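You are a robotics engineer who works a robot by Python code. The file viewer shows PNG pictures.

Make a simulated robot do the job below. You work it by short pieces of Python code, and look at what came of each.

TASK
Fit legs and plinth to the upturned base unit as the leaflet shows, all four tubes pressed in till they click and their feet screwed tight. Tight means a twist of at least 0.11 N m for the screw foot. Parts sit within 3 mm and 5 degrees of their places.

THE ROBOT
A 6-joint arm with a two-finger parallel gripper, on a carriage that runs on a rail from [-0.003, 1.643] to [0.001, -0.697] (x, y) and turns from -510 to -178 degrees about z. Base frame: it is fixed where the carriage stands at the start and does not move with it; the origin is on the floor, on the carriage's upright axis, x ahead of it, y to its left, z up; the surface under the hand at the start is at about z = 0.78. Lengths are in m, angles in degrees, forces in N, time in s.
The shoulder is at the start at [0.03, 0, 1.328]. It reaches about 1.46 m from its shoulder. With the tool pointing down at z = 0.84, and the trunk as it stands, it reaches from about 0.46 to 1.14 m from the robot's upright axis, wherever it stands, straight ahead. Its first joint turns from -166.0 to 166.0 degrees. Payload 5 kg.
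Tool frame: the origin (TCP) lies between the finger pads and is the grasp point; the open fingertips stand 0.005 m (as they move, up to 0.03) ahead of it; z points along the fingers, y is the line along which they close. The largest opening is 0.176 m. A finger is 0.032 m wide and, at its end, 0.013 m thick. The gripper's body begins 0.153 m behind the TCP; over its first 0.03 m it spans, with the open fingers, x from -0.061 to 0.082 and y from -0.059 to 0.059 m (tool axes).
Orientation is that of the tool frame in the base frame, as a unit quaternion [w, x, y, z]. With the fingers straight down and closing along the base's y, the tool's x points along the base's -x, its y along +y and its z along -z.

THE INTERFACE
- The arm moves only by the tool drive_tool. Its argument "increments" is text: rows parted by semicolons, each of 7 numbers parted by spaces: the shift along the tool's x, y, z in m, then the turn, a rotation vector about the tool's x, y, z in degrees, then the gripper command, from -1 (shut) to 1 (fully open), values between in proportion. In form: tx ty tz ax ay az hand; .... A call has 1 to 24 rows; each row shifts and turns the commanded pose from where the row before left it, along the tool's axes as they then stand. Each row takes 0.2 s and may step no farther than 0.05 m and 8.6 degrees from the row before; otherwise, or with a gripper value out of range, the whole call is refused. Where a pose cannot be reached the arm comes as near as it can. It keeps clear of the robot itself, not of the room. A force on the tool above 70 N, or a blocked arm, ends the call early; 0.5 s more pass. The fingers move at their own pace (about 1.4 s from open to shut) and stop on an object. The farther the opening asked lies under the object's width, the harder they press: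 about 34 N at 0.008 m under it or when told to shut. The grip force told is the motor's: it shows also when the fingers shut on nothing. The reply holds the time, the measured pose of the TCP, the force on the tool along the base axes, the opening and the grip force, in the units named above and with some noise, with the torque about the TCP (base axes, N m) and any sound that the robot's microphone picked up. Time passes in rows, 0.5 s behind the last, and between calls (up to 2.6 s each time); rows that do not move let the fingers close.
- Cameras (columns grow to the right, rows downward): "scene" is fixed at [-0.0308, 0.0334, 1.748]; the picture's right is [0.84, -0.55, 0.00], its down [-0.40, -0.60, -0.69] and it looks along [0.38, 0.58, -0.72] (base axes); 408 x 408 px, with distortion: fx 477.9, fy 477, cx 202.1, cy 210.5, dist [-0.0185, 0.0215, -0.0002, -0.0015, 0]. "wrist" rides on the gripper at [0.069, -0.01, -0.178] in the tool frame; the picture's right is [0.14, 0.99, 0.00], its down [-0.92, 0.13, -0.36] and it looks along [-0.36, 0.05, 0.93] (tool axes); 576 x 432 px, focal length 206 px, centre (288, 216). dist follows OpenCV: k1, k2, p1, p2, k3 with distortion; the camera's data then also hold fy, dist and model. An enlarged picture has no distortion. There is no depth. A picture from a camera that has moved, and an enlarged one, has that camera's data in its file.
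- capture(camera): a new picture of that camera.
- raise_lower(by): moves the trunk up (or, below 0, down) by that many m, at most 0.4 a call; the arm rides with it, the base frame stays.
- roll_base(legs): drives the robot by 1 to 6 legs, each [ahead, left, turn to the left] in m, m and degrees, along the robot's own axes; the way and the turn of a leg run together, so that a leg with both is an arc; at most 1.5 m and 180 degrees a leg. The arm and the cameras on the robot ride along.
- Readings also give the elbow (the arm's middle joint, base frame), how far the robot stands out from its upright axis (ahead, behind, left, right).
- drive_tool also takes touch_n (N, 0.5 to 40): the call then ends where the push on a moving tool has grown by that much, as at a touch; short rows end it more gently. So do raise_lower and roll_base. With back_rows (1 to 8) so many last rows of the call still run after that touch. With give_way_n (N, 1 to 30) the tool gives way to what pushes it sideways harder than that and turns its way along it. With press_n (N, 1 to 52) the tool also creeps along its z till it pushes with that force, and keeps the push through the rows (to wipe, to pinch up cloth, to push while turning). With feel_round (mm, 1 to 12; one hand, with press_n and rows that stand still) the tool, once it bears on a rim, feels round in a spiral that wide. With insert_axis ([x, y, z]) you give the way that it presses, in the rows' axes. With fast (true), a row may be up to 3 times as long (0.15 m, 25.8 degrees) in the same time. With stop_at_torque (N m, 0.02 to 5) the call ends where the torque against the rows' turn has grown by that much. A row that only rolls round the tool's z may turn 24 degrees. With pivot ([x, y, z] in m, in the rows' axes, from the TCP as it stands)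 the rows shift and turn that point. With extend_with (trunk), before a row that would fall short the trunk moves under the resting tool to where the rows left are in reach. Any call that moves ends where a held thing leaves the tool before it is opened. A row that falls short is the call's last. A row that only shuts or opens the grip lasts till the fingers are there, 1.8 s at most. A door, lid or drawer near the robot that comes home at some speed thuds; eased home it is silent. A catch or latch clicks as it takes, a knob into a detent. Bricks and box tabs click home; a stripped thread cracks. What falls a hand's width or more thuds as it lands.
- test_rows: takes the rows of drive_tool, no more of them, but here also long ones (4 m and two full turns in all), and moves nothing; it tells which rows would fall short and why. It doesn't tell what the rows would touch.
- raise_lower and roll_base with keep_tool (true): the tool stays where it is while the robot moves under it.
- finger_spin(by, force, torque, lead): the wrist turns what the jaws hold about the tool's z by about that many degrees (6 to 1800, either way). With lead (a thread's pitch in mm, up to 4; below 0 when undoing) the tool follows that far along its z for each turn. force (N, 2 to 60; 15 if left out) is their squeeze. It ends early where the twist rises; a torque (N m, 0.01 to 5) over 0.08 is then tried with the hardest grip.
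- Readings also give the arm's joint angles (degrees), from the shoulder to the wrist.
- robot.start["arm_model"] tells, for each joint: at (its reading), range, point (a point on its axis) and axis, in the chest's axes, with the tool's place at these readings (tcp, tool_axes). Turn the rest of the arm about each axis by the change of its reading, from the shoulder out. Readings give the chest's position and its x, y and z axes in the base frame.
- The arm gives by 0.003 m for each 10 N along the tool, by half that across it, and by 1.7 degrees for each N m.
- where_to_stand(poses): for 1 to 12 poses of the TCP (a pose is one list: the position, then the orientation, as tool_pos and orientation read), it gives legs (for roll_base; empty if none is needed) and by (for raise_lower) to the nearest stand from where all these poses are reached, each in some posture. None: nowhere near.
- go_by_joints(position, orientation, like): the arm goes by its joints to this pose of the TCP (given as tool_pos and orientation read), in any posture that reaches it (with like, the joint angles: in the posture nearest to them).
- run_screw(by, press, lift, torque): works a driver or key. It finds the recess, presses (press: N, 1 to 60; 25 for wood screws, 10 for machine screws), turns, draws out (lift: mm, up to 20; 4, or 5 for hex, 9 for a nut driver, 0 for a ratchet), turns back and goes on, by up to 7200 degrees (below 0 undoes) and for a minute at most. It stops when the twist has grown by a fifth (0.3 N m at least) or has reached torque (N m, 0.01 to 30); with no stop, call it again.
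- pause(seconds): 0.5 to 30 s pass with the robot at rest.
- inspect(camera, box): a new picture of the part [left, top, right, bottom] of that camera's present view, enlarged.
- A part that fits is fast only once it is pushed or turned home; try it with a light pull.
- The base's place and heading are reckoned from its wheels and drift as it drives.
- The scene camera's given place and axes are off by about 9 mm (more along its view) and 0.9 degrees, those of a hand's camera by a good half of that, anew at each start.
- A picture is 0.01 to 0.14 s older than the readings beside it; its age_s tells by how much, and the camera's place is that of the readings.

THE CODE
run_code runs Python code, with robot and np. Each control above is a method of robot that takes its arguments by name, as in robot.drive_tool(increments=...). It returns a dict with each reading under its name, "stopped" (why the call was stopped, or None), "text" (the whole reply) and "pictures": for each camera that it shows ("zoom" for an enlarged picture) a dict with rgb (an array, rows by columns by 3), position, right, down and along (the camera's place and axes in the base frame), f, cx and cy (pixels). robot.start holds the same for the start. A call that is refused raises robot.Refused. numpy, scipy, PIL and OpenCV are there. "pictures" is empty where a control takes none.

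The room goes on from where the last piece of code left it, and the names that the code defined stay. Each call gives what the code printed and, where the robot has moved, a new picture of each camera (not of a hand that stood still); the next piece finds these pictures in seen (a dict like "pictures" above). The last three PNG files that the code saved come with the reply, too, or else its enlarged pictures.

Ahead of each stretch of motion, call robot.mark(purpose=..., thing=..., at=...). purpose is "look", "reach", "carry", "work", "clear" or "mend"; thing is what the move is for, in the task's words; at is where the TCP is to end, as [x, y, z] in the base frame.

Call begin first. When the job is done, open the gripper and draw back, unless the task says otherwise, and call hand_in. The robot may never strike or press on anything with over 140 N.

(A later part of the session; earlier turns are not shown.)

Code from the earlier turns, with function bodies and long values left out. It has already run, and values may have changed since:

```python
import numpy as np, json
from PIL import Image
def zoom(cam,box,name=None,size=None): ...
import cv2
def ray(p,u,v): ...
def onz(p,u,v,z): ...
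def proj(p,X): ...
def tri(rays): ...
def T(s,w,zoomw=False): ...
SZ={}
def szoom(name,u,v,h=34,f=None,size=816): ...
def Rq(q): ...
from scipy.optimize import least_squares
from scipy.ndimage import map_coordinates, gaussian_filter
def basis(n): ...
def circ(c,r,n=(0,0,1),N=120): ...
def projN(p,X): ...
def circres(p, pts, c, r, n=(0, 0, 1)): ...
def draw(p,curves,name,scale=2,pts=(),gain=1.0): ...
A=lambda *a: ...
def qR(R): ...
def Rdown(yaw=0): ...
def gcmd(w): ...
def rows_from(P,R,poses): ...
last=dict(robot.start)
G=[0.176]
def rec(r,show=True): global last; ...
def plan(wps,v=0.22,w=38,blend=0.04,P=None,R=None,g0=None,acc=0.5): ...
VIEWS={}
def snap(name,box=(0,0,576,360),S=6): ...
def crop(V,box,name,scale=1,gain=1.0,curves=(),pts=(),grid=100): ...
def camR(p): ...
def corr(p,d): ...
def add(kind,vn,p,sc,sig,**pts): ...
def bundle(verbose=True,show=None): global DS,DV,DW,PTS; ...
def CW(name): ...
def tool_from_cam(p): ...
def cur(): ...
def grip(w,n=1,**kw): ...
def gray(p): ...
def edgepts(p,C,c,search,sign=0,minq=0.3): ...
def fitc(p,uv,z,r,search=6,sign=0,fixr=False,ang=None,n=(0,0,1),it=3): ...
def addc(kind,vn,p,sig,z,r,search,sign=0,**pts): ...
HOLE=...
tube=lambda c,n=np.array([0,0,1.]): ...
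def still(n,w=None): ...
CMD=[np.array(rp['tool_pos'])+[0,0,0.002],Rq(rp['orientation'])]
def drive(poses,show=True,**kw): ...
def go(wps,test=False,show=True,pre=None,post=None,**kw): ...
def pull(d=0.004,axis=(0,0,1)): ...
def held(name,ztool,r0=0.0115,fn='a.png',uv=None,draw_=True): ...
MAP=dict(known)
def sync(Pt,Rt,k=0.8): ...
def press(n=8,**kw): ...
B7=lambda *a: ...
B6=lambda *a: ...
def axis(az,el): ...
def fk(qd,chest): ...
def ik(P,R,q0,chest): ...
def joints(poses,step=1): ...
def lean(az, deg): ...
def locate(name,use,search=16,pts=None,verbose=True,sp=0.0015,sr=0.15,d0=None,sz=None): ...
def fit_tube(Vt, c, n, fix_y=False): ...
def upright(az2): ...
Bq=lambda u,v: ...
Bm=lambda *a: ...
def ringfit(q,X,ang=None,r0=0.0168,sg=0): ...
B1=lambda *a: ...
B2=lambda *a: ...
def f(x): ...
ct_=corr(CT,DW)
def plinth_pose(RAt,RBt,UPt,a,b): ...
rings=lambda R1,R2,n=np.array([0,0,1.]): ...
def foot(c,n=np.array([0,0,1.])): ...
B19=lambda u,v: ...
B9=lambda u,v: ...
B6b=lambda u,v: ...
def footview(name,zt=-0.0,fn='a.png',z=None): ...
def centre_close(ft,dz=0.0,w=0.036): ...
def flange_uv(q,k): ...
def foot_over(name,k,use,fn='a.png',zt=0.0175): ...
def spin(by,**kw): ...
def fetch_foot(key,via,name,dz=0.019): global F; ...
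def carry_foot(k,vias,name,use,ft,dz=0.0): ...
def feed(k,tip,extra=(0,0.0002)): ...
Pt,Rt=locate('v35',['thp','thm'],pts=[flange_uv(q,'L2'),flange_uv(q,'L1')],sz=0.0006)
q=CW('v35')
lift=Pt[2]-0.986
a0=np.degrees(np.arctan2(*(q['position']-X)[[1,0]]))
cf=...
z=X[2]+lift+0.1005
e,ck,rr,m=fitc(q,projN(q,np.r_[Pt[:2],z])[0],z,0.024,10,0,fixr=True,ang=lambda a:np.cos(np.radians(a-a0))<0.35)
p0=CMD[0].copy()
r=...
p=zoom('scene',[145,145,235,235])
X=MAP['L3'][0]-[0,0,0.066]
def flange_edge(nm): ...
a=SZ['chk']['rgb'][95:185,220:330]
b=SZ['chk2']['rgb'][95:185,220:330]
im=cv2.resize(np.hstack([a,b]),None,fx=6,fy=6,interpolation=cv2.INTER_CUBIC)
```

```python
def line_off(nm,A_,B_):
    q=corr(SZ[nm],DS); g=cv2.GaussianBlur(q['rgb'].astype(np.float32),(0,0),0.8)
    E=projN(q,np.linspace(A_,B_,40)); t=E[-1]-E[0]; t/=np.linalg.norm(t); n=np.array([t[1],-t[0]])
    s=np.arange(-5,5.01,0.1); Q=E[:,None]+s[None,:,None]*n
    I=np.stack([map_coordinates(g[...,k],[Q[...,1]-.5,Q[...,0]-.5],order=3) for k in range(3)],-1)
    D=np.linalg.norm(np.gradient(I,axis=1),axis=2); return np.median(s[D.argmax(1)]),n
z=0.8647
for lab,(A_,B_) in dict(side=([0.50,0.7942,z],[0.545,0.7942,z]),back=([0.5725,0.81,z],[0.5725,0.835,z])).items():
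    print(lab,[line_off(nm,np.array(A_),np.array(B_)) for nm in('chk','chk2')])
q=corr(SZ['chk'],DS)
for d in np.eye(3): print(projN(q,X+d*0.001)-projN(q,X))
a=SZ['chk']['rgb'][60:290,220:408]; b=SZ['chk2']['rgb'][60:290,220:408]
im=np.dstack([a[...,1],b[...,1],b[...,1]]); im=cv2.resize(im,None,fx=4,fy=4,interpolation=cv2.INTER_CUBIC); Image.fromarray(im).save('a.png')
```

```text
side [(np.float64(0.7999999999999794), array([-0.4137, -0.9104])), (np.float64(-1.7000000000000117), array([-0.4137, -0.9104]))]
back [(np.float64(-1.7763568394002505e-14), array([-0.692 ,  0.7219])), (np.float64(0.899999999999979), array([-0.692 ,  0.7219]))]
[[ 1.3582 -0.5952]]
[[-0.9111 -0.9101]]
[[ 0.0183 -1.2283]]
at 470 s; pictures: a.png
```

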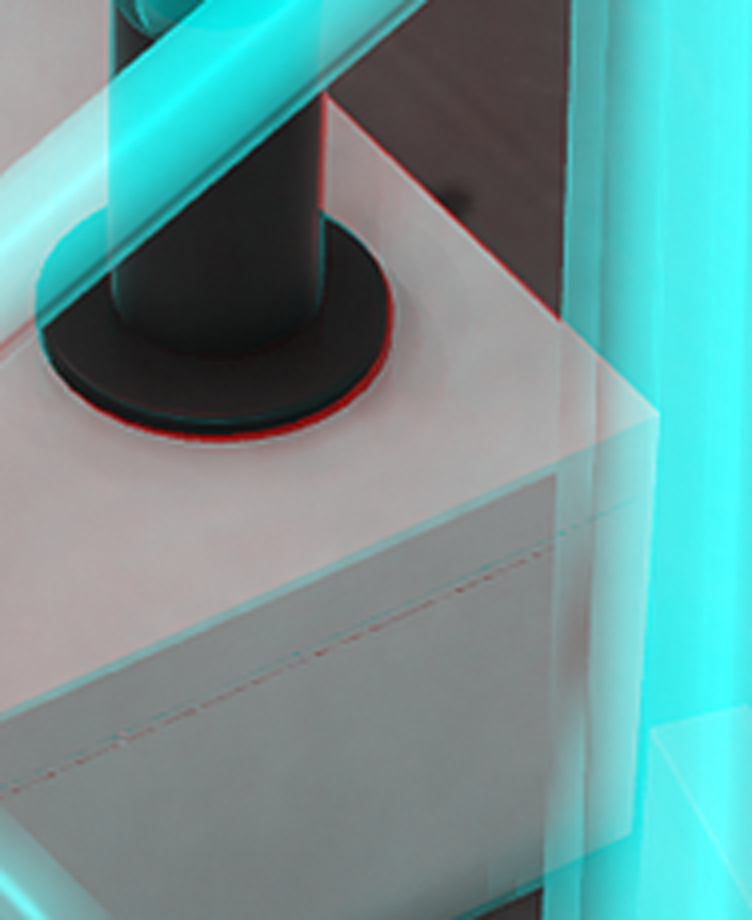

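```python
r=press(n=7,press_n=46)
szoom('f1g',205,152,34); print(flange_edge('f1g'))
```

```text
time: 472.0 | tool_pos: [0.5278, 0.8479, 0.984] | orientation: [-0.002, 0.227, 0.974, 0.0] | wrist_force: [-1.1, -5.9, 45.6] | mean force: [-2.43, -4.92, 42.77] | torque: [-0.34, 0.13, -0.04] | grip_width: 0.0494 | grip_force: 33.2 | joint angles: [-54.0, 53.5, 0.0, 92.1, 0.4, 34.6, 79.9] | joints allow a turn about the tool's z of: [90.0, -250.0] | robot x, y, heading: [0.0032, 0.1608, -0.0]
(np.float64(-0.29), np.int64(60), np.float64(0.17))
at 472 s; pictures: scene, wrist, 949_zoom.png
```

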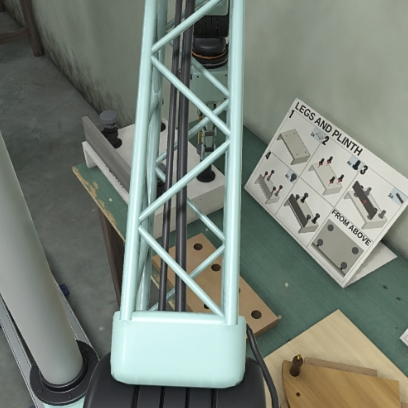

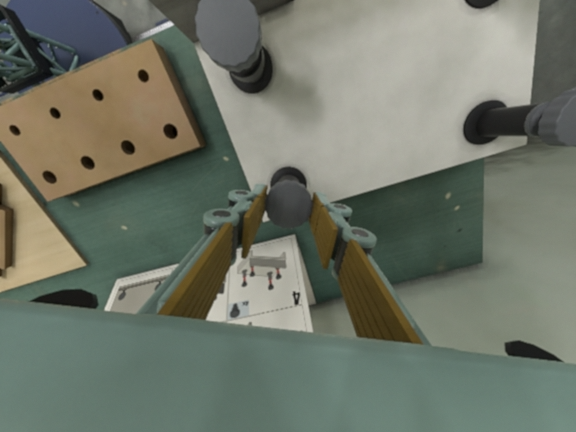

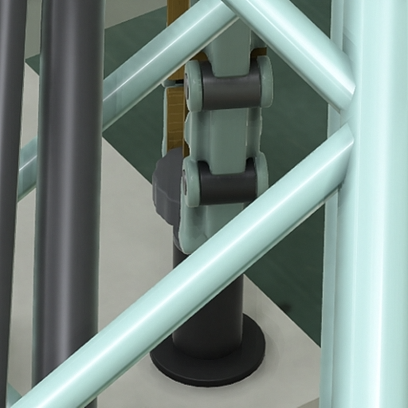

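```python
p0=CMD[0].copy()
r=drive([(p0+[0,0,dz],CMD[1],gcmd(0.036)) for dz in (0.009,0.018,0.018,0.018)])
fz=r['mean force'][2]; d=max(fz,0)*0.00045+0.0035
CMD[0]=np.array(r['tool_pos'])-[0,0,max(fz,0)*0.00045]
r=pull(d)
szoom('f1h',205,152,34); print(flange_edge('f1h')); draw(corr(SZ['f1h'],DS),[],'c.png',2,gain=1.6)
```

```text
time: 472.9 | tool_pos: [0.5277, 0.8477, 0.9842] | orientation: [-0.003, 0.228, 0.974, 0.002] | wrist_force: [-0.4, -0.8, 3.9] | mean force: [-0.12, -0.12, 4.37] | torque: [0.02, 0.01, -0.02] | grip_width: 0.0494 | grip_force: 33.4 | joint angles: [-53.9, 53.2, 0.0, 92.6, 0.6, 34.3, 79.7] | joints allow a turn about the tool's z of: [90.0, -250.0] | robot x, y, heading: [0.0032, 0.1608, -0.0]
time: 473.8 | tool_pos: [0.5277, 0.846, 0.987] | orientation: [-0.004, 0.227, 0.974, 0.001] | wrist_force: [0.6, 0.4, -0.6] | mean force: [-0.03, 0.04, -0.69] | torque: [0.0, 0.04, 0.01] | grip_width: 0.0494 | grip_force: 33.9 | joint angles: [-53.9, 52.9, 0.0, 92.7, 0.6, 34.5, 79.6] | joints allow a turn about the tool's z of: [90.0, -250.0] | robot x, y, heading: [0.0032, 0.1608, -0.0]
(np.float64(2.53), np.int64(17), np.float64(0.13))
at 474 s; pictures: scene, wrist, c.png
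```

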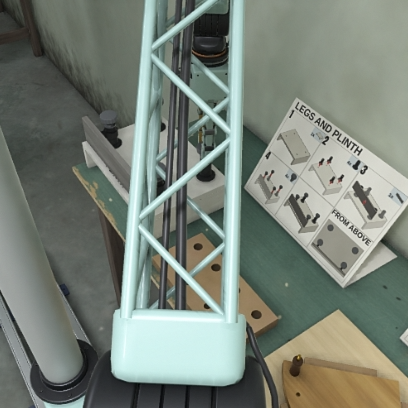

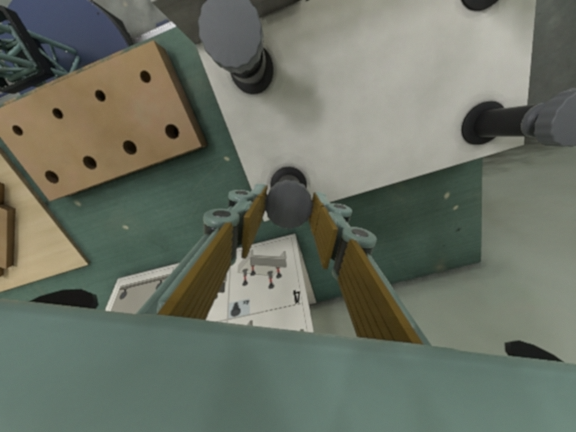

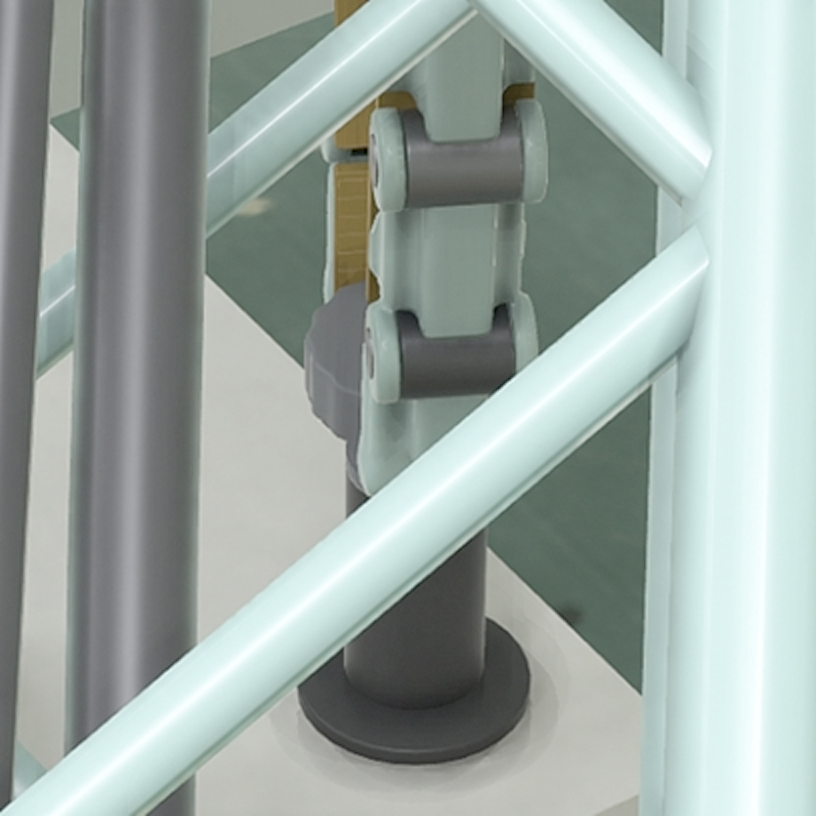

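```python
robot.mark(purpose='mend',thing='tube',at=[0.527,0.846,0.984])
CMD[0]=np.array(last['tool_pos']); p0=CMD[0].copy(); zseat=0.9842
r=go([(np.r_[p0[:2]+[0,0.001],zseat+0.105],CMD[1],0.036),(np.r_[p0[:2]+[0,0.001],zseat+0.018],CMD[1],0.036)],v=0.15,blend=0.002)
V=snap('v36',(96,0,576,288)); q=CW('v36')
p=szoom('f1i',205,152,34)
hq=corr(SZ['f1e'],DS); e,hc,rr,m=fitc(hq,(412/2,699/2),0.8647,0.0075,3,0); print('hole now',hc,rr,m, hc-HOLE['h3'])
for k in ('L4','L2','L1'): 
    try: flange_uv(q,k)
    except Exception as ex: pass
Pc,Rc=tool_from_cam(V); lift=last['tool_pos'][2]-zseat
a0=np.degrees(np.arctan2(*(q['position']-X)[[1,0]]))
e,cf,rr,m=fitc(q,projN(q,X+[0,0,lift+0.001])[0],X[2]+lift+0.001,0.0269,14,1,fixr=True,ang=lambda a:np.cos(np.radians(a-a0))>0.15); print('flange off',(cf-X)*1e3,m)
draw(corr(p,DS),tube(hc+[0,0,0.066+lift])[2:5]+[circ(hc,0.0075)],'c.png',2,gain=1.6)
```

```text
time: 475.8 | tool_pos: [0.5295, 0.8489, 1.003] | orientation: [-0.004, 0.227, 0.974, 0.001] | wrist_force: [-0.8, 0.0, -0.9] | torque: [-0.01, -0.02, -0.03] | grip_width: 0.0494 | grip_force: 34.5 | joint angles: [-53.9, 52.0, 0.0, 92.4, 0.6, 35.7, 79.7] | joints allow a turn about the tool's z of: [90.0, -250.0] | robot x, y, heading: [0.0032, 0.1608, -0.0]
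off target mm [1.7 1.1 0.4] deg [ 0.14  0.14 -0.05]
hole now [0.5268 0.8482 0.8647] 0.00742824325451086 0.270270348736021 [-0.001  -0.0009  0.    ]
 flange L4 [ 0.4 -2.7] 0.35
 flange L2 [ 2.6 -1. ] 0.19
 flange L1 [1.2 0. ] 0.79
flange off [ 1.7411 -1.9718 19.8   ] 0.2321282032202917
at 476 s; pictures: scene, wrist, c.png
```

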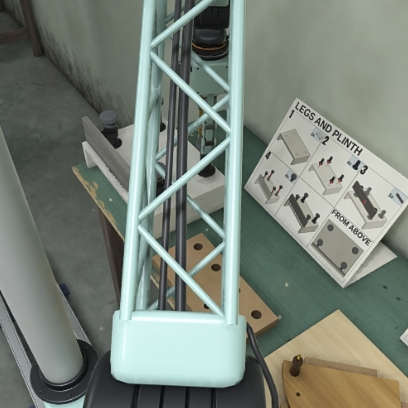

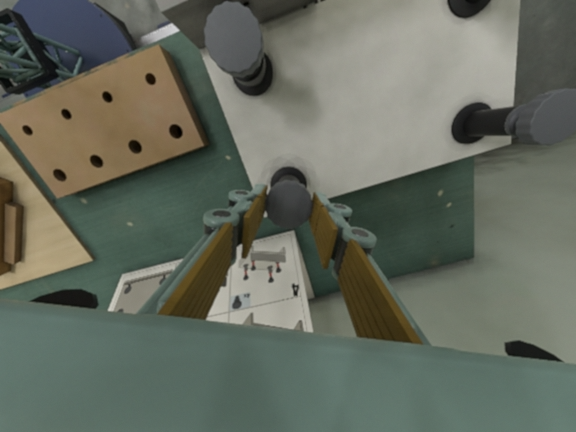

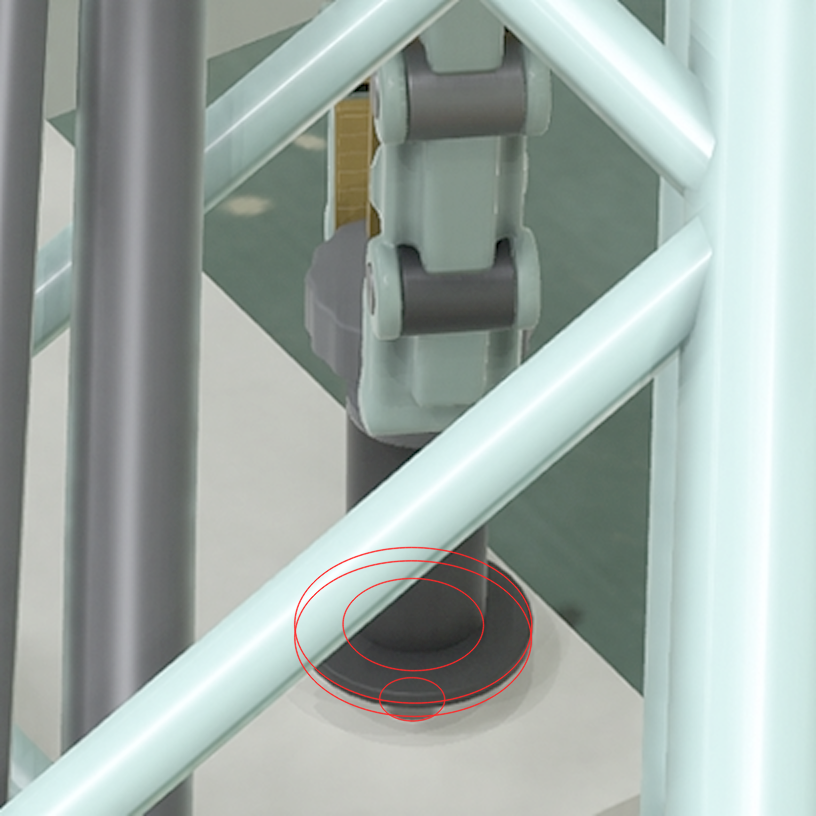

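```python
p0=CMD[0]+[-0.0006,-0.0016,0]
r=drive([(p0+[0,0,-dz],CMD[1],gcmd(0.036)) for dz in (0.002,0.005,0.009,0.013,0.016,0.019,0.022)],touch_n=6)
if r['tool_pos'][2]<0.988:
    r=press(n=7,press_n=34)
```

```text
time: 478.2 | tool_pos: [0.5285, 0.8463, 0.9847] | orientation: [-0.003, 0.227, 0.974, 0.002] | wrist_force: [-0.4, 0.7, 0.3] | torque: [0.03, -0.03, 0.02] | grip_width: 0.0494 | grip_force: 33.9 | joint angles: [-53.9, 53.1, 0.0, 92.8, 0.7, 34.1, 79.7] | joints allow a turn about the tool's z of: [90.0, -250.0] | robot x, y, heading: [0.0032, 0.1608, -0.0] | stopped in row 7: the force on the tool changed by as much as was asked; the commanded pose now lies on the row's line, as far along as the tool got
time: 479.7 | tool_pos: [0.5286, 0.8466, 0.9845] | orientation: [-0.004, 0.227, 0.974, 0.001] | wrist_force: [-3.0, -2.9, 33.5] | mean force: [-2.2, -2.48, 25.81] | torque: [-0.19, 0.09, 0.02] | grip_width: 0.0494 | grip_force: 33.6 | joint angles: [-53.9, 53.3, 0.0, 92.4, 0.7, 34.4, 79.7] | joints allow a turn about the tool's z of: [90.0, -250.0] | robot x, y, heading: [0.0032, 0.1608, -0.0]
at 480 s; pictures: scene, wrist
```

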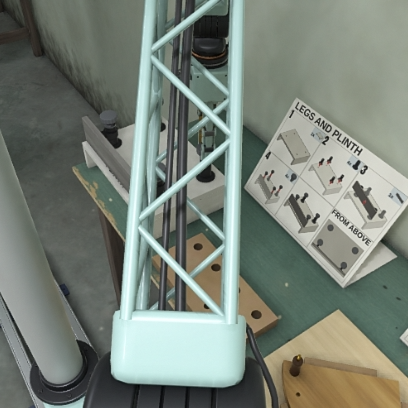

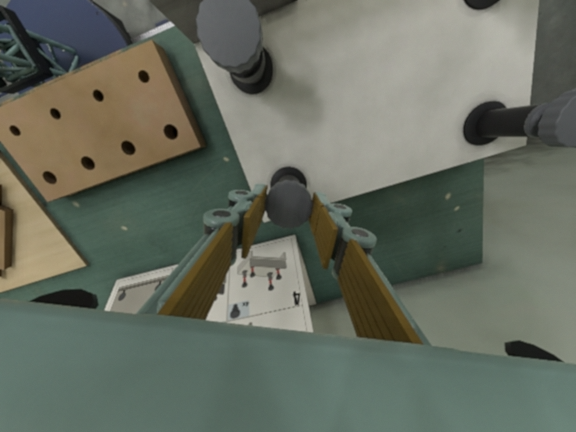

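```python
AX=np.array([0.5283,0.8465,0.8647]); az=135
Rg=lean(az,52)@Rdown(az-180); ld=np.array([np.cos(np.radians(az)),np.sin(np.radians(az)),0])
Pg=AX+[0,0,0.034]-Rg[:,2]*0.015-ld*0.0035+[0,0,0.002]; print(Pg)
Pn=np.array(last['tool_pos'])
wps=[((Pn+Pg)/2+[0,0,0.002],lean(az,26)@Rdown(-37),0.068),(Pg,Rg,0.064)]
poses=plan(wps,P=Pn,R=CMD[1],w=35); joints(poses,2)
for P,R,g in poses[-1:]:
    print('camera',P+R@[0.069,-0.01,-0.178],'body corner',P+R@[0.082,0,-0.153],'cam housing',P+R@[0.11,0,-0.178],'tip',P+R@[0.0154,0,0.031])
print(robot.test_rows(increments=rows_from(Pn,CMD[1],poses))['text'])
p=zoom('scene',[170,60,250,200],'a.png',816)
```

```text
[0.5224 0.8524 0.9099]
0 [0.528 0.847 0.983] [-54.  53.   0.  92.  -1.  35.  82.] 0.0
2 [0.527 0.848 0.97 ] [-58.  55.   0.  91. -17.  37. 103.] 0.0
4 [0.526 0.849 0.954] [-62.  59.   0.  87. -31.  45. 122.] 0.0
6 [0.524 0.85  0.936] [-66.  63.   0.  83. -41.  55. 136.] 0.0
8 [0.523 0.852 0.918] [-70.  69.   0.  77. -47.  66. 145.] 0.0
10 [0.522 0.852 0.91 ] [-71.  72.   0.  74. -49.  71. 148.] 0.0
camera [0.3861 0.9745 0.9651] body corner [0.4015 0.9733 0.9395] cam housing [0.3753 0.9995 0.9328] tip [0.533  0.8418 0.8787]
every row is in reach
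at 480 s; pictures: scene, wrist, a.png
```

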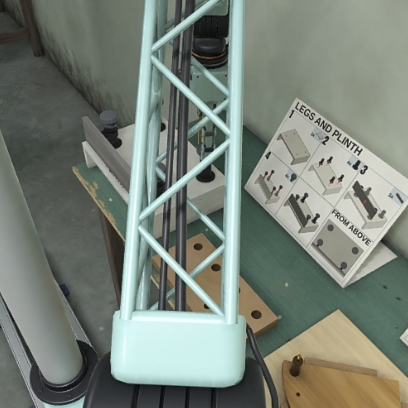

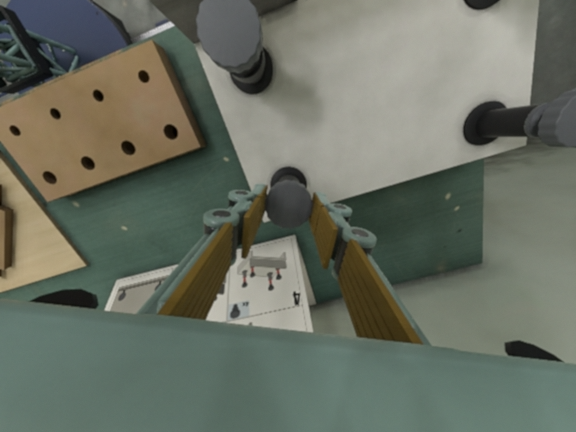

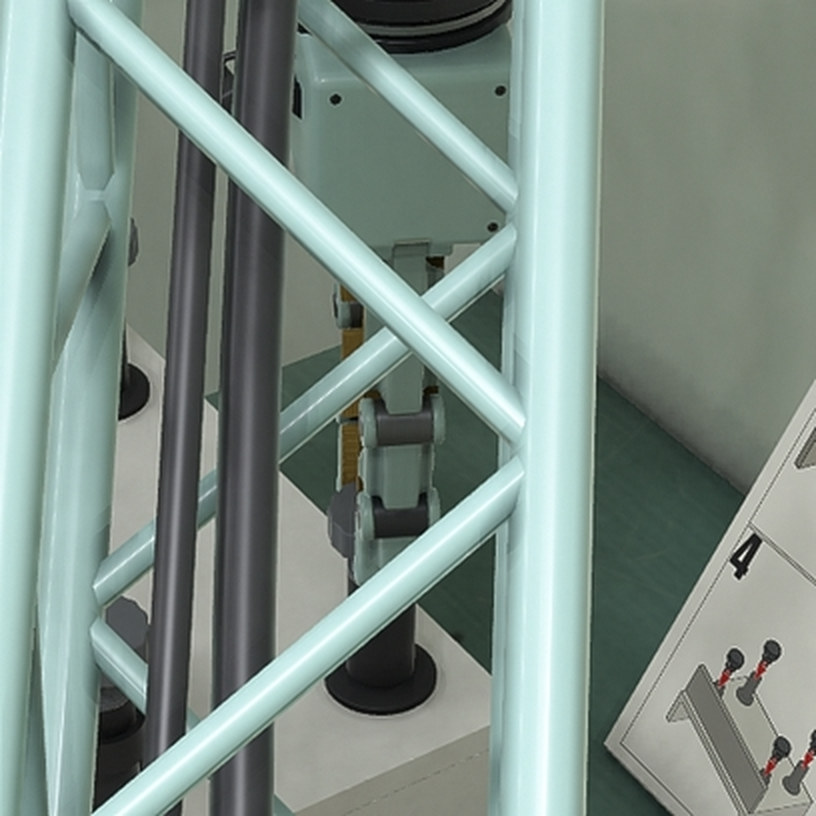

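```python
az=120; Rg=lean(az,47)@Rdown(az-180); ld=np.array([np.cos(np.radians(az)),np.sin(np.radians(az)),0])
Pg=AX+[0,0,0.036]-Rg[:,2]*0.015-ld*0.003+[0,0,0.002]; print(Pg)
wps=[((Pn+Pg)/2+[0,0,0.002],lean(az,23.5)@Rdown(-45),0.068),(Pg,Rg,0.064)]
poses=plan(wps,P=Pn,R=CMD[1],w=35); joints(poses,3)
txt=robot.test_rows(increments=rows_from(Pn,CMD[1],poses))['text']; print(txt)
if 'every row' in txt:
    robot.mark(purpose='mend',thing='tube',at=Pg.tolist())
    p0=CMD[0].copy()
    r=drive([(p0+[0,0,0.007],CMD[1],gcmd(0.036)),(p0+[0,0,0.013],CMD[1],gcmd(0.036)),(p0+[0,0,0.013],CMD[1],gcmd(0.068))]); G[0]=0.068
    CMD[:]=[np.array(r['tool_pos']),Rq(r['orientation'])]
    r=go(wps,w=35)
    V=snap('v37',(96,0,480,360)); q=CW('v37')
    crop(q,(1100,700,2400,1900),'a.png',0.8,1.5,curves=tube(MAP['L3'][0])[1:5]+foot(MAP['L3'][0]+[0,0,0.0345])[:2])
    p=szoom('f1j',205,152,34); draw(corr(p,DS),[],'c.png',2,gain=1.6)
```

```text
[0.5243 0.8534 0.9129]
0 [0.528 0.847 0.983] [-54.  53.   0.  92.  -1.  35.  82.] 0.0
3 [0.527 0.849 0.963] [-59.  57.   0.  87. -19.  44. 112.] 0.0
6 [0.526 0.851 0.939] [-64.  65.   0.  77. -30.  60. 134.] 0.0
9 [0.524 0.853 0.915] [-67.  73.   0.  66. -36.  76. 147.] 0.0
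10 [0.524 0.853 0.913] [-68.  74.   0.  65. -36.  77. 148.] 0.0
every row is in reach
time: 480.8 | tool_pos: [0.5275, 0.847, 0.983] | orientation: [-0.004, 0.227, 0.974, 0.001] | wrist_force: [0.1, 0.8, 0.0] | torque: [0.0, -0.01, 0.0] | grip_width: 0.068 | grip_force: 0.1 | joint angles: [-53.9, 53.2, 0.0, 92.8, 0.7, 34.0, 79.6] | joints allow a turn about the tool's z of: [90.0, -250.0] | robot x, y, heading: [0.0032, 0.1608, -0.0]
time: 483.4 | tool_pos: [0.5241, 0.8534, 0.9135] | orientation: [0.344, 0.46, 0.795, -0.197] | wrist_force: [-0.1, 0.3, -0.5] | torque: [-0.01, -0.01, 0.0] | grip_width: 0.065 | grip_force: 0.1 | joint angles: [-67.5, 73.6, 0.0, 65.7, -36.4, 76.7, 148.1] | joints allow a turn about the tool's z of: [20.0, -320.0] | robot x, y, heading: [0.0032, 0.1608, -0.0]
off target mm [ 0.3  0.1 -0.2] deg [ 0.38  0.   -0.07]
at 483 s; pictures: scene, wrist, a.png, c.png
```

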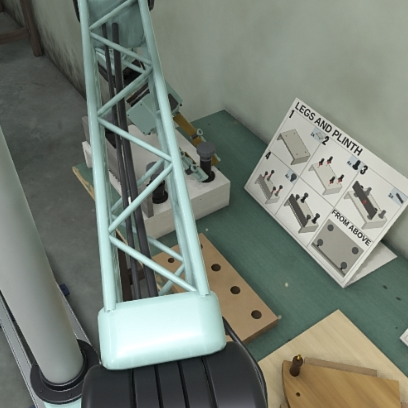

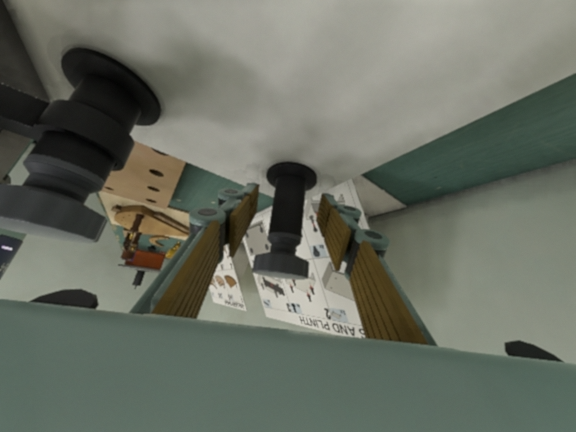

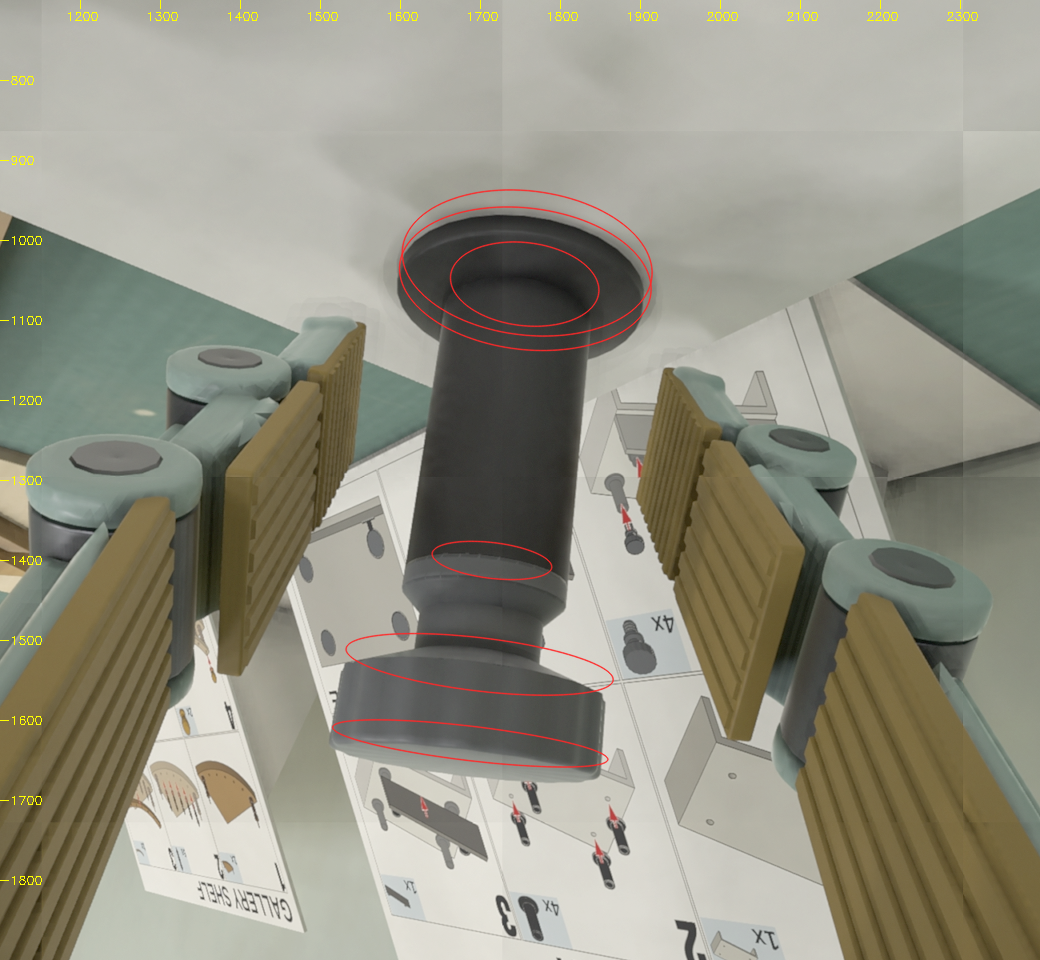

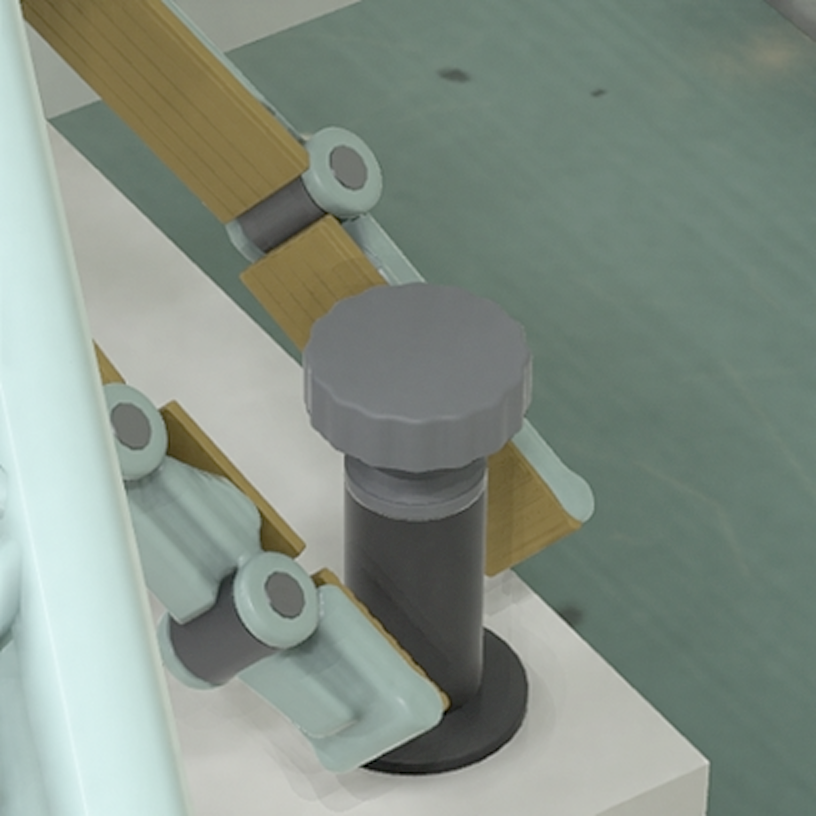

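```python
Vt=dict(ct_);Vt['rgb']=VIEWS['v37']['rgb']; Pc,Rc=tool_from_cam(VIEWS['v37']); n0=Rc.T@[0,0,1.]
Bm=lambda *a:np.array(a,float)/0.8+[1100,700]
def f(c): return np.r_[circres(Vt,Bm((505,215),(420,243),(610,250),(643,300),(399,272)),c,0.0268,n0),circres(Vt,Bm((406,567),(569,588),(488,552)),c+n0*0.0657,0.0158,n0),circres(Vt,Bm((331,742),(601,773)),c+n0*0.1,0.0248,n0)]
s=least_squares(f,Rc.T@(HOLE['h3']-Pc),x_scale=0.001,loss='soft_l1');c=s.x;print(c,np.round(s.fun,1))
sx=-c[0]/n0[0]; print('axis crosses pad centre at s',sx,'z',c[2]+sx*n0[2],'low corner s',(np.array([0.0154,0,0.031])-c)@n0)
crop(Vt,(1100,700,2400,1900),'a.png',0.8,1.5,curves=tube(c+n0*0.066,n0)[1:5]+foot(c+n0*0.1,n0)[:2])
```

```text
[ 0.0255 -0.0004  0.0388] [ 2.  -3.3 -4.2  0.   1.8  0.8  2.7  1.7 -0.1  0.3]
axis crosses pad centre at s 0.03500728354113265 z 0.014754736871369821 low corner s 0.01265813126865375
at 483 s; pictures: a.png
```

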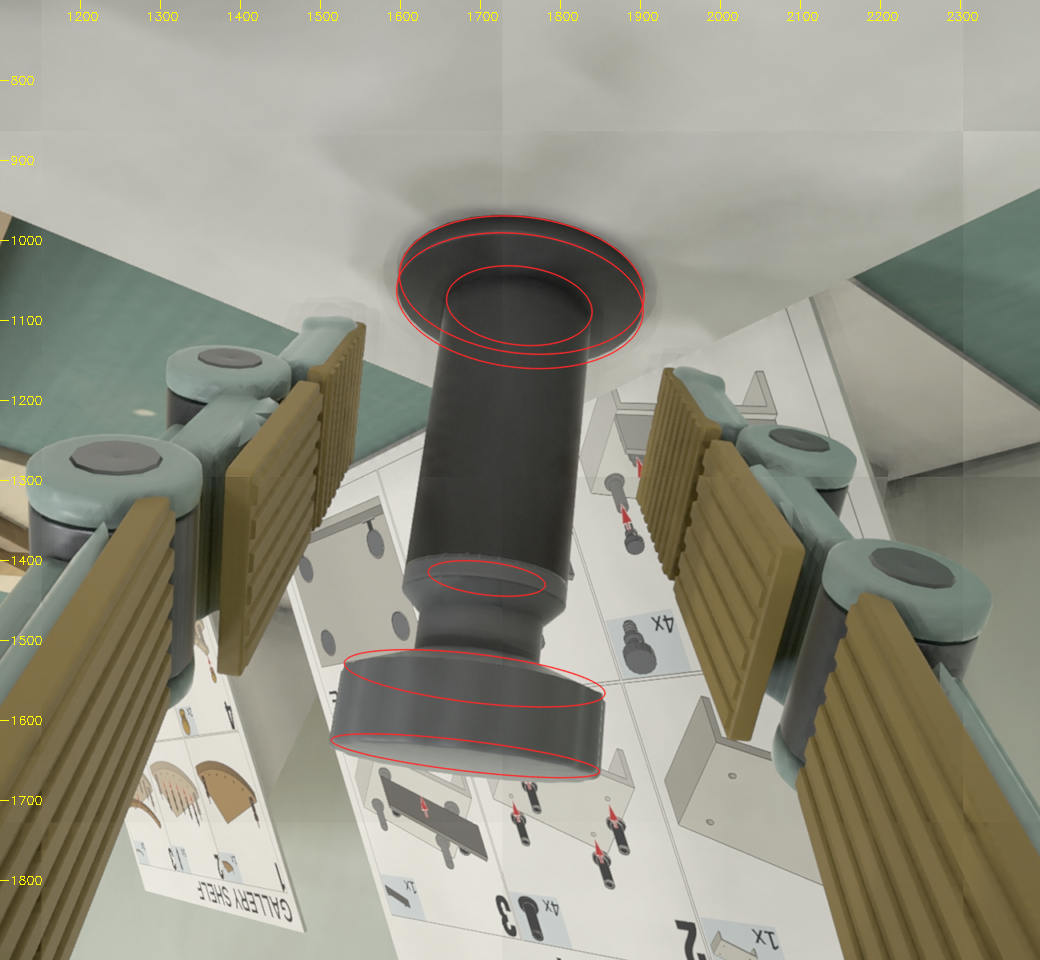

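```python
r=grip(0.02)
r=press(n=8,press_n=36,insert_axis=(CMD[1].T@[0,0,-1.]).tolist())
szoom('f1k',205,152,34); draw(corr(SZ['f1k'],DS),[],'c.png',2,gain=1.6)
```

```text
time: 484.3 | tool_pos: [0.5244, 0.8518, 0.9132] | orientation: [0.345, 0.459, 0.794, -0.198] | wrist_force: [-1.8, -0.7, 0.9] | mean force: [-0.32, -0.17, 0.51] | torque: [-0.04, 0.08, -0.03] | grip_width: 0.0307 | grip_force: 32.5 | joint angles: [-67.6, 73.5, 0.0, 65.8, -36.4, 76.7, 148.1] | joints allow a turn about the tool's z of: [20.0, -320.0] | robot x, y, heading: [0.0032, 0.1608, -0.0] | heard: snap
time: 486.1 | tool_pos: [0.5227, 0.8539, 0.9081] | orientation: [0.349, 0.461, 0.79, -0.204] | wrist_force: [-2.1, -5.9, 38.2] | mean force: [-1.2, -5.14, 25.35] | torque: [-0.41, -0.07, -0.29] | grip_width: 0.0307 | grip_force: 32.1 | joint angles: [-67.7, 74.8, 0.0, 64.0, -36.4, 78.3, 148.0] | joints allow a turn about the tool's z of: [20.0, -320.0] | robot x, y, heading: [0.0032, 0.1608, -0.0]
at 486 s; pictures: scene, wrist, c.png
```

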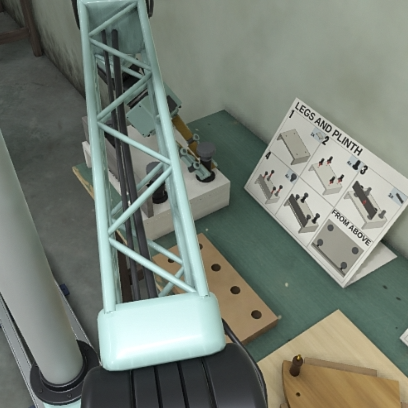

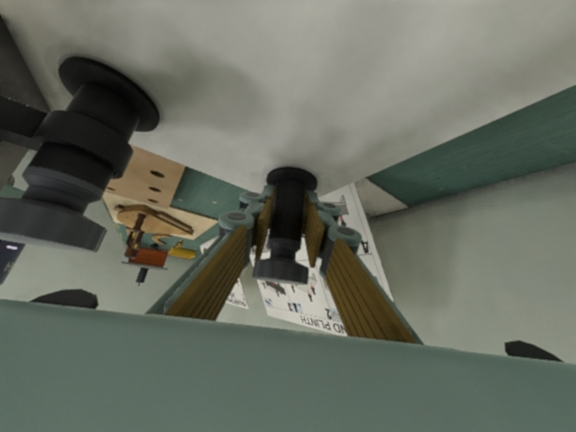

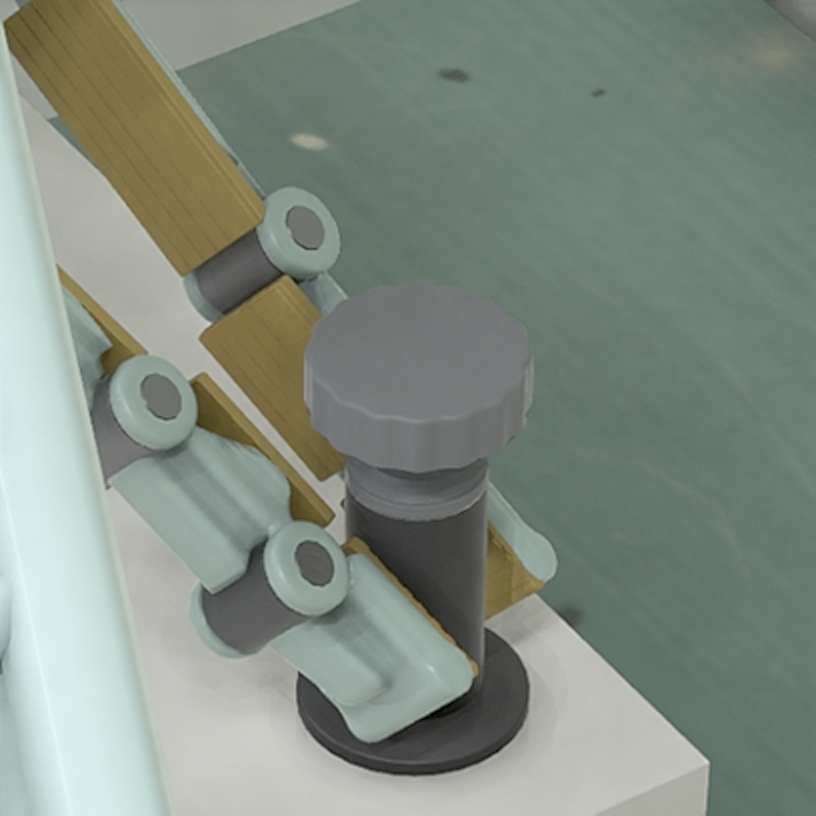

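```python
r=press(n=6,press_n=2,insert_axis=(CMD[1].T@[0,0,-1.]).tolist())
fz=r['wrist_force'][2]
if fz<8: r=pull(max(fz,0)*0.0003+0.002)
```

```text
time: 487.5 | tool_pos: [0.5228, 0.8537, 0.9081] | orientation: [0.346, 0.46, 0.792, -0.202] | wrist_force: [0.8, 0.5, 1.9] | mean force: [-1.05, -1.69, 7.89] | torque: [-0.22, -0.06, -0.3] | grip_width: 0.0307 | grip_force: 32.1 | joint angles: [-67.6, 74.3, 0.0, 64.7, -36.2, 77.5, 147.9] | joints allow a turn about the tool's z of: [20.0, -320.0] | robot x, y, heading: [0.0032, 0.1608, -0.0]
time: 488.9 | tool_pos: [0.5229, 0.8537, 0.9082] | orientation: [0.344, 0.461, 0.793, -0.202] | wrist_force: [-1.4, 0.3, -1.1] | mean force: [-0.02, 0.76, -0.1] | torque: [-0.09, -0.02, -0.25] | grip_width: 0.0307 | grip_force: 31.9 | joint angles: [-67.6, 74.2, 0.0, 64.9, -36.2, 77.3, 147.9] | joints allow a turn about the tool's z of: [20.0, -320.0] | robot x, y, heading: [0.0032, 0.1608, -0.0]
at 489 s; pictures: scene, wrist
```

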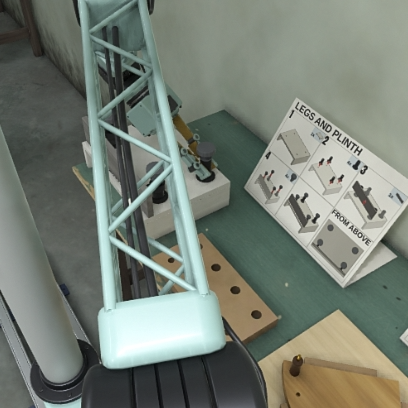

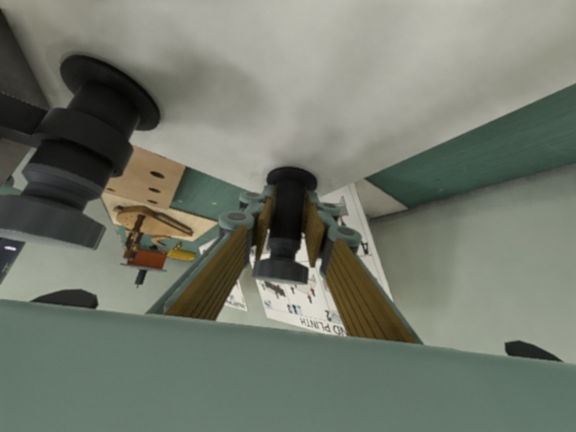

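```python
r=pull(0.003)
szoom('f1l',205,152,34); print(flange_edge('f1l'))
```

```text
time: 490.5 | tool_pos: [0.5242, 0.8533, 0.9105] | orientation: [0.345, 0.458, 0.795, -0.2] | wrist_force: [0.0, -0.8, 0.1] | mean force: [-0.21, 0.05, 0.11] | torque: [-0.01, 0.04, 0.0] | grip_width: 0.0307 | grip_force: 31.1 | joint angles: [-67.6, 73.7, 0.0, 65.6, -36.4, 76.9, 147.8] | joints allow a turn about the tool's z of: [20.0, -320.0] | robot x, y, heading: [0.0032, 0.1608, -0.0] | heard: pop
(np.float64(2.21), np.int64(10), np.float64(0.1))
at 490 s; pictures: scene, wrist, 1019_zoom.png
```

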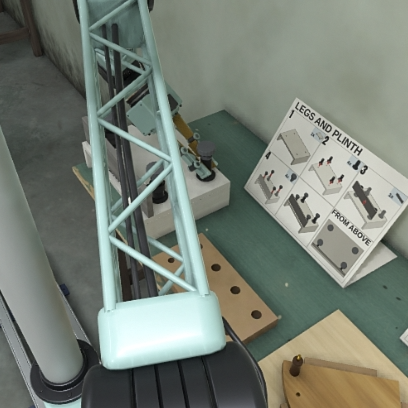

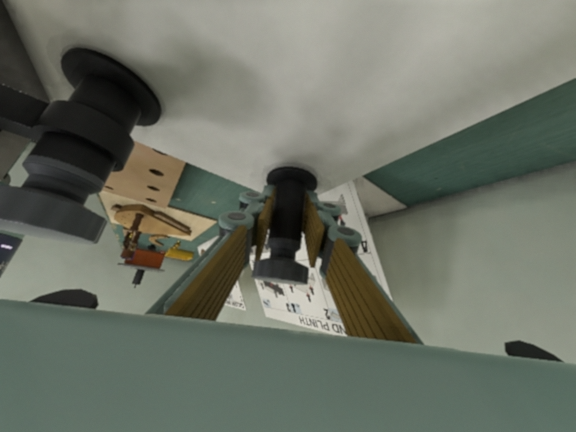

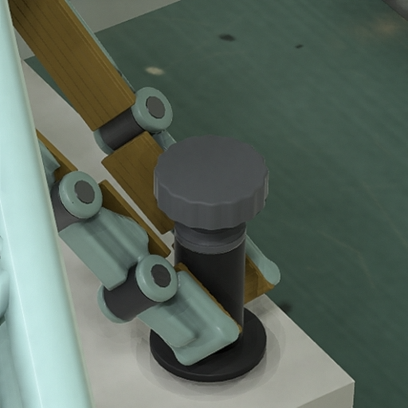

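```python
robot.mark(purpose='mend',thing='tube',at=[0.524,0.853,0.908])
p0=CMD[0].copy(); print(p0,last['tool_pos'])
r=go([(p0+[0,0,0.028],CMD[1],0.02),(p0+[0,0,0.014],CMD[1],0.02)],v=0.08,blend=0.001)
V=snap('v38',(192,72,384,360)); q=CW('v38'); crop(q,(1400,750,2100,1550),'a.png',1.2,1.5)
p=szoom('f1m',205,152,34); draw(corr(p,DS),tube(hc+[0,0,0.066+last['tool_pos'][2]-0.9083])[2:5]+[circ(hc,0.0075)],'c.png',2,gain=1.6)
```

```text
[0.5228 0.8537 0.9137] [0.5242, 0.8533, 0.9105]
time: 491.6 | tool_pos: [0.5251, 0.8531, 0.927] | orientation: [0.346, 0.458, 0.794, -0.201] | wrist_force: [-0.7, 0.4, -1.8] | torque: [-0.1, -0.04, -0.02] | grip_width: 0.0307 | grip_force: 32.1 | joint angles: [-67.6, 72.8, 0.0, 66.0, -36.4, 77.5, 147.5] | joints allow a turn about the tool's z of: [20.0, -320.0] | robot x, y, heading: [0.0032, 0.1608, -0.0]
off target mm [ 2.3 -0.9 -1.3] deg [0.07 0.11 0.32]
at 492 s; pictures: scene, wrist, a.png, c.png
```

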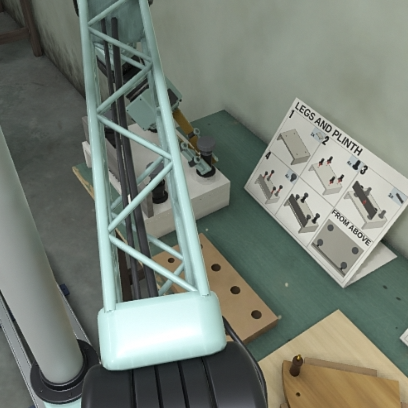

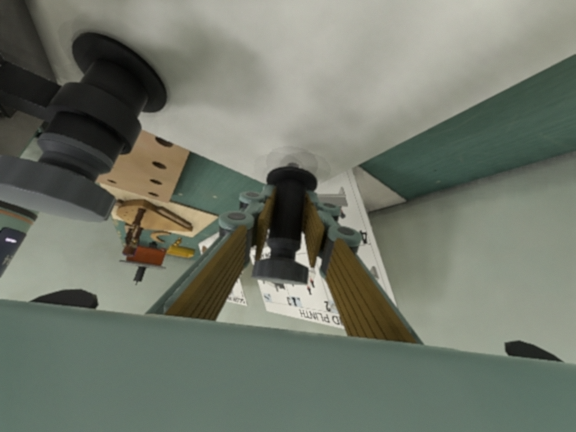

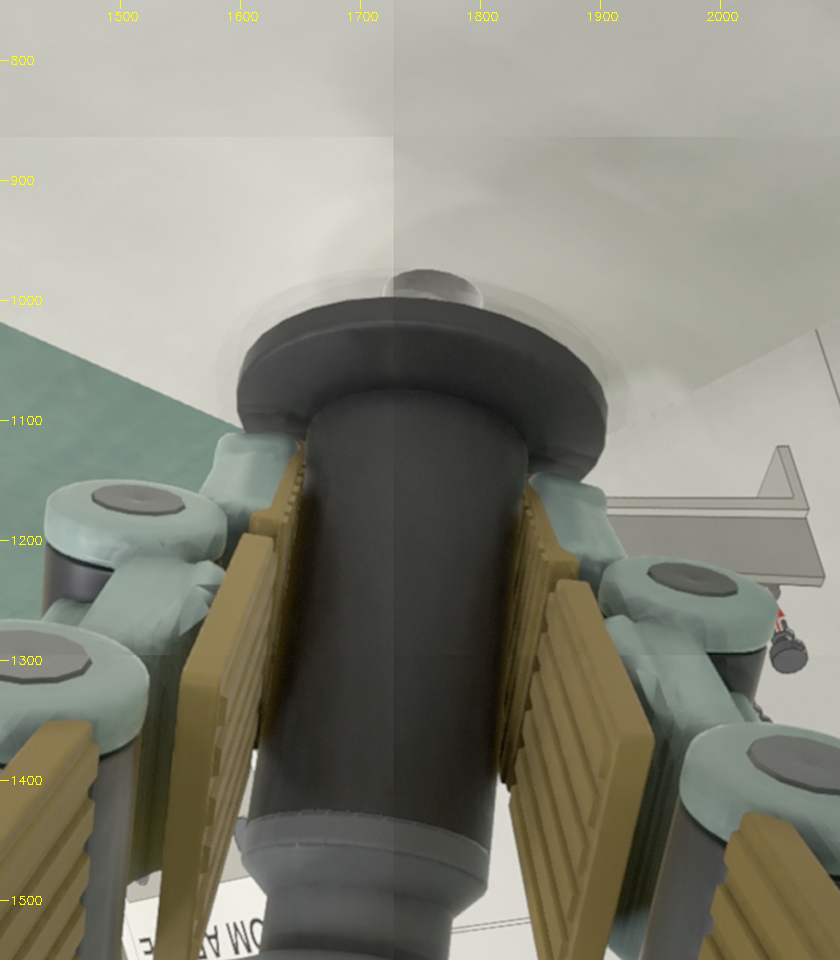

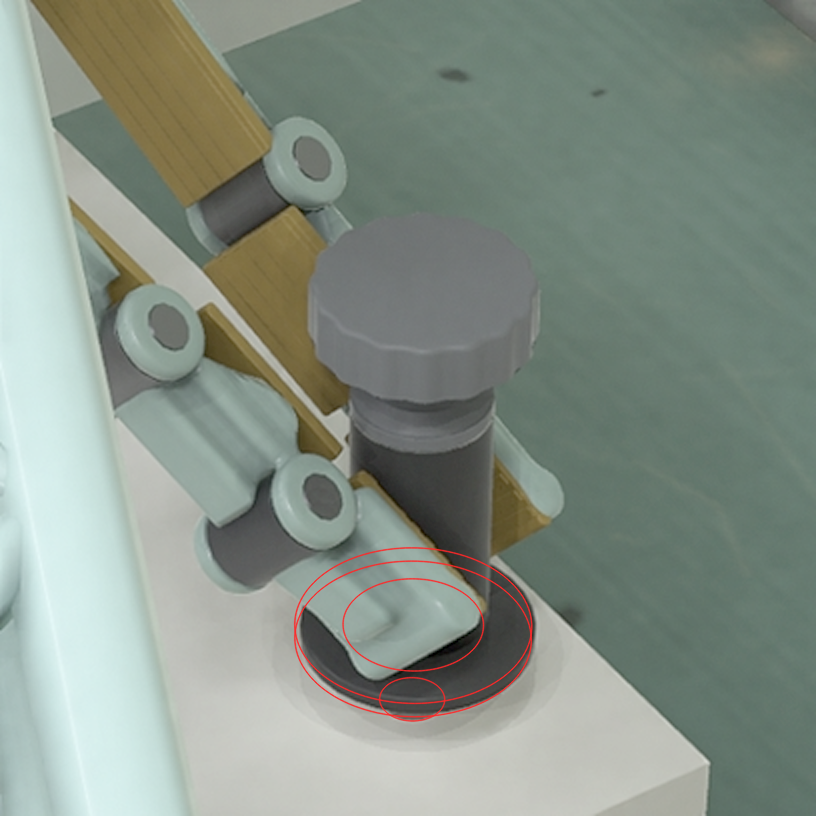

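```python
p0=CMD[0]+[-0.0016,0.0002,0]
r=drive([(p0+[0,0,-dz],CMD[1],gcmd(0.02)) for dz in (0.002,0.005,0.009,0.013,0.016,0.018,0.020,0.022)],touch_n=8)
szoom('f1n',205,152,34); print(flange_edge('f1n'),flange_edge('f1k'))
```

```text
time: 493.8 | tool_pos: [0.5237, 0.8537, 0.9078] | orientation: [0.345, 0.458, 0.794, -0.2] | wrist_force: [2.4, -0.7, -2.0] | torque: [-0.06, -0.03, 0.0] | grip_width: 0.0307 | grip_force: 32.0 | joint angles: [-67.6, 74.1, 0.0, 65.3, -36.4, 77.0, 147.9] | joints allow a turn about the tool's z of: [20.0, -320.0] | robot x, y, heading: [0.0032, 0.1608, -0.0] | heard: snap | stopped in row 8: the force on the tool changed by as much as was asked; the commanded pose now lies on the row's line, as far along as the tool got
(np.float64(-0.78), np.int64(60), np.float64(0.15)) (np.float64(-0.78), np.int64(60), np.float64(0.05))
at 494 s; pictures: scene, wrist, 1034_zoom.png
```

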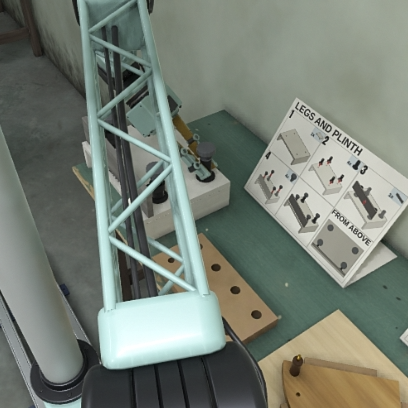

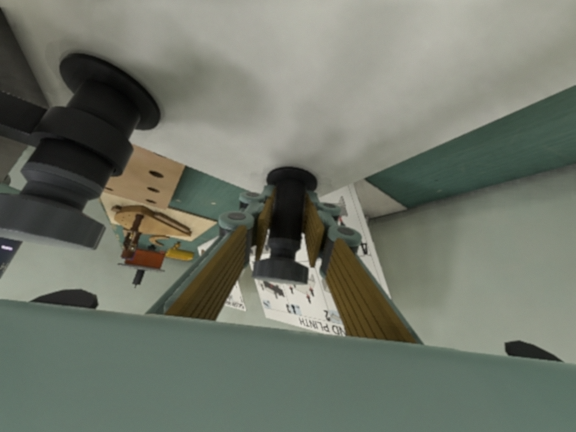

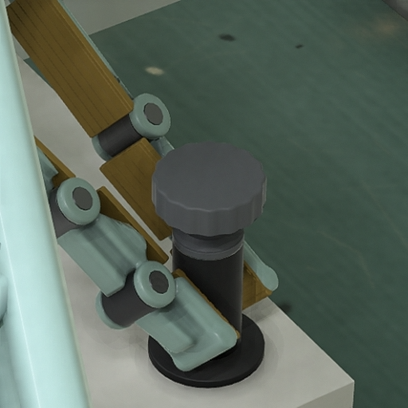

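```python
r=pull(0.001)
if r['mean force'][2]>-3.5 and 'pop' not in r['text']: r=pull(0.001)
```

```text
time: 494.6 | tool_pos: [0.5237, 0.8536, 0.9078] | orientation: [0.345, 0.458, 0.794, -0.2] | wrist_force: [5.6, 2.5, -3.8] | mean force: [4.31, 1.76, -3.62] | torque: [-0.08, -0.05, -0.06] | grip_width: 0.0307 | grip_force: 31.8 | joint angles: [-67.6, 74.0, 0.0, 65.3, -36.4, 76.9, 148.0] | joints allow a turn about the tool's z of: [20.0, -320.0] | robot x, y, heading: [0.0032, 0.1608, -0.0]
at 495 s; pictures: scene, wrist
```

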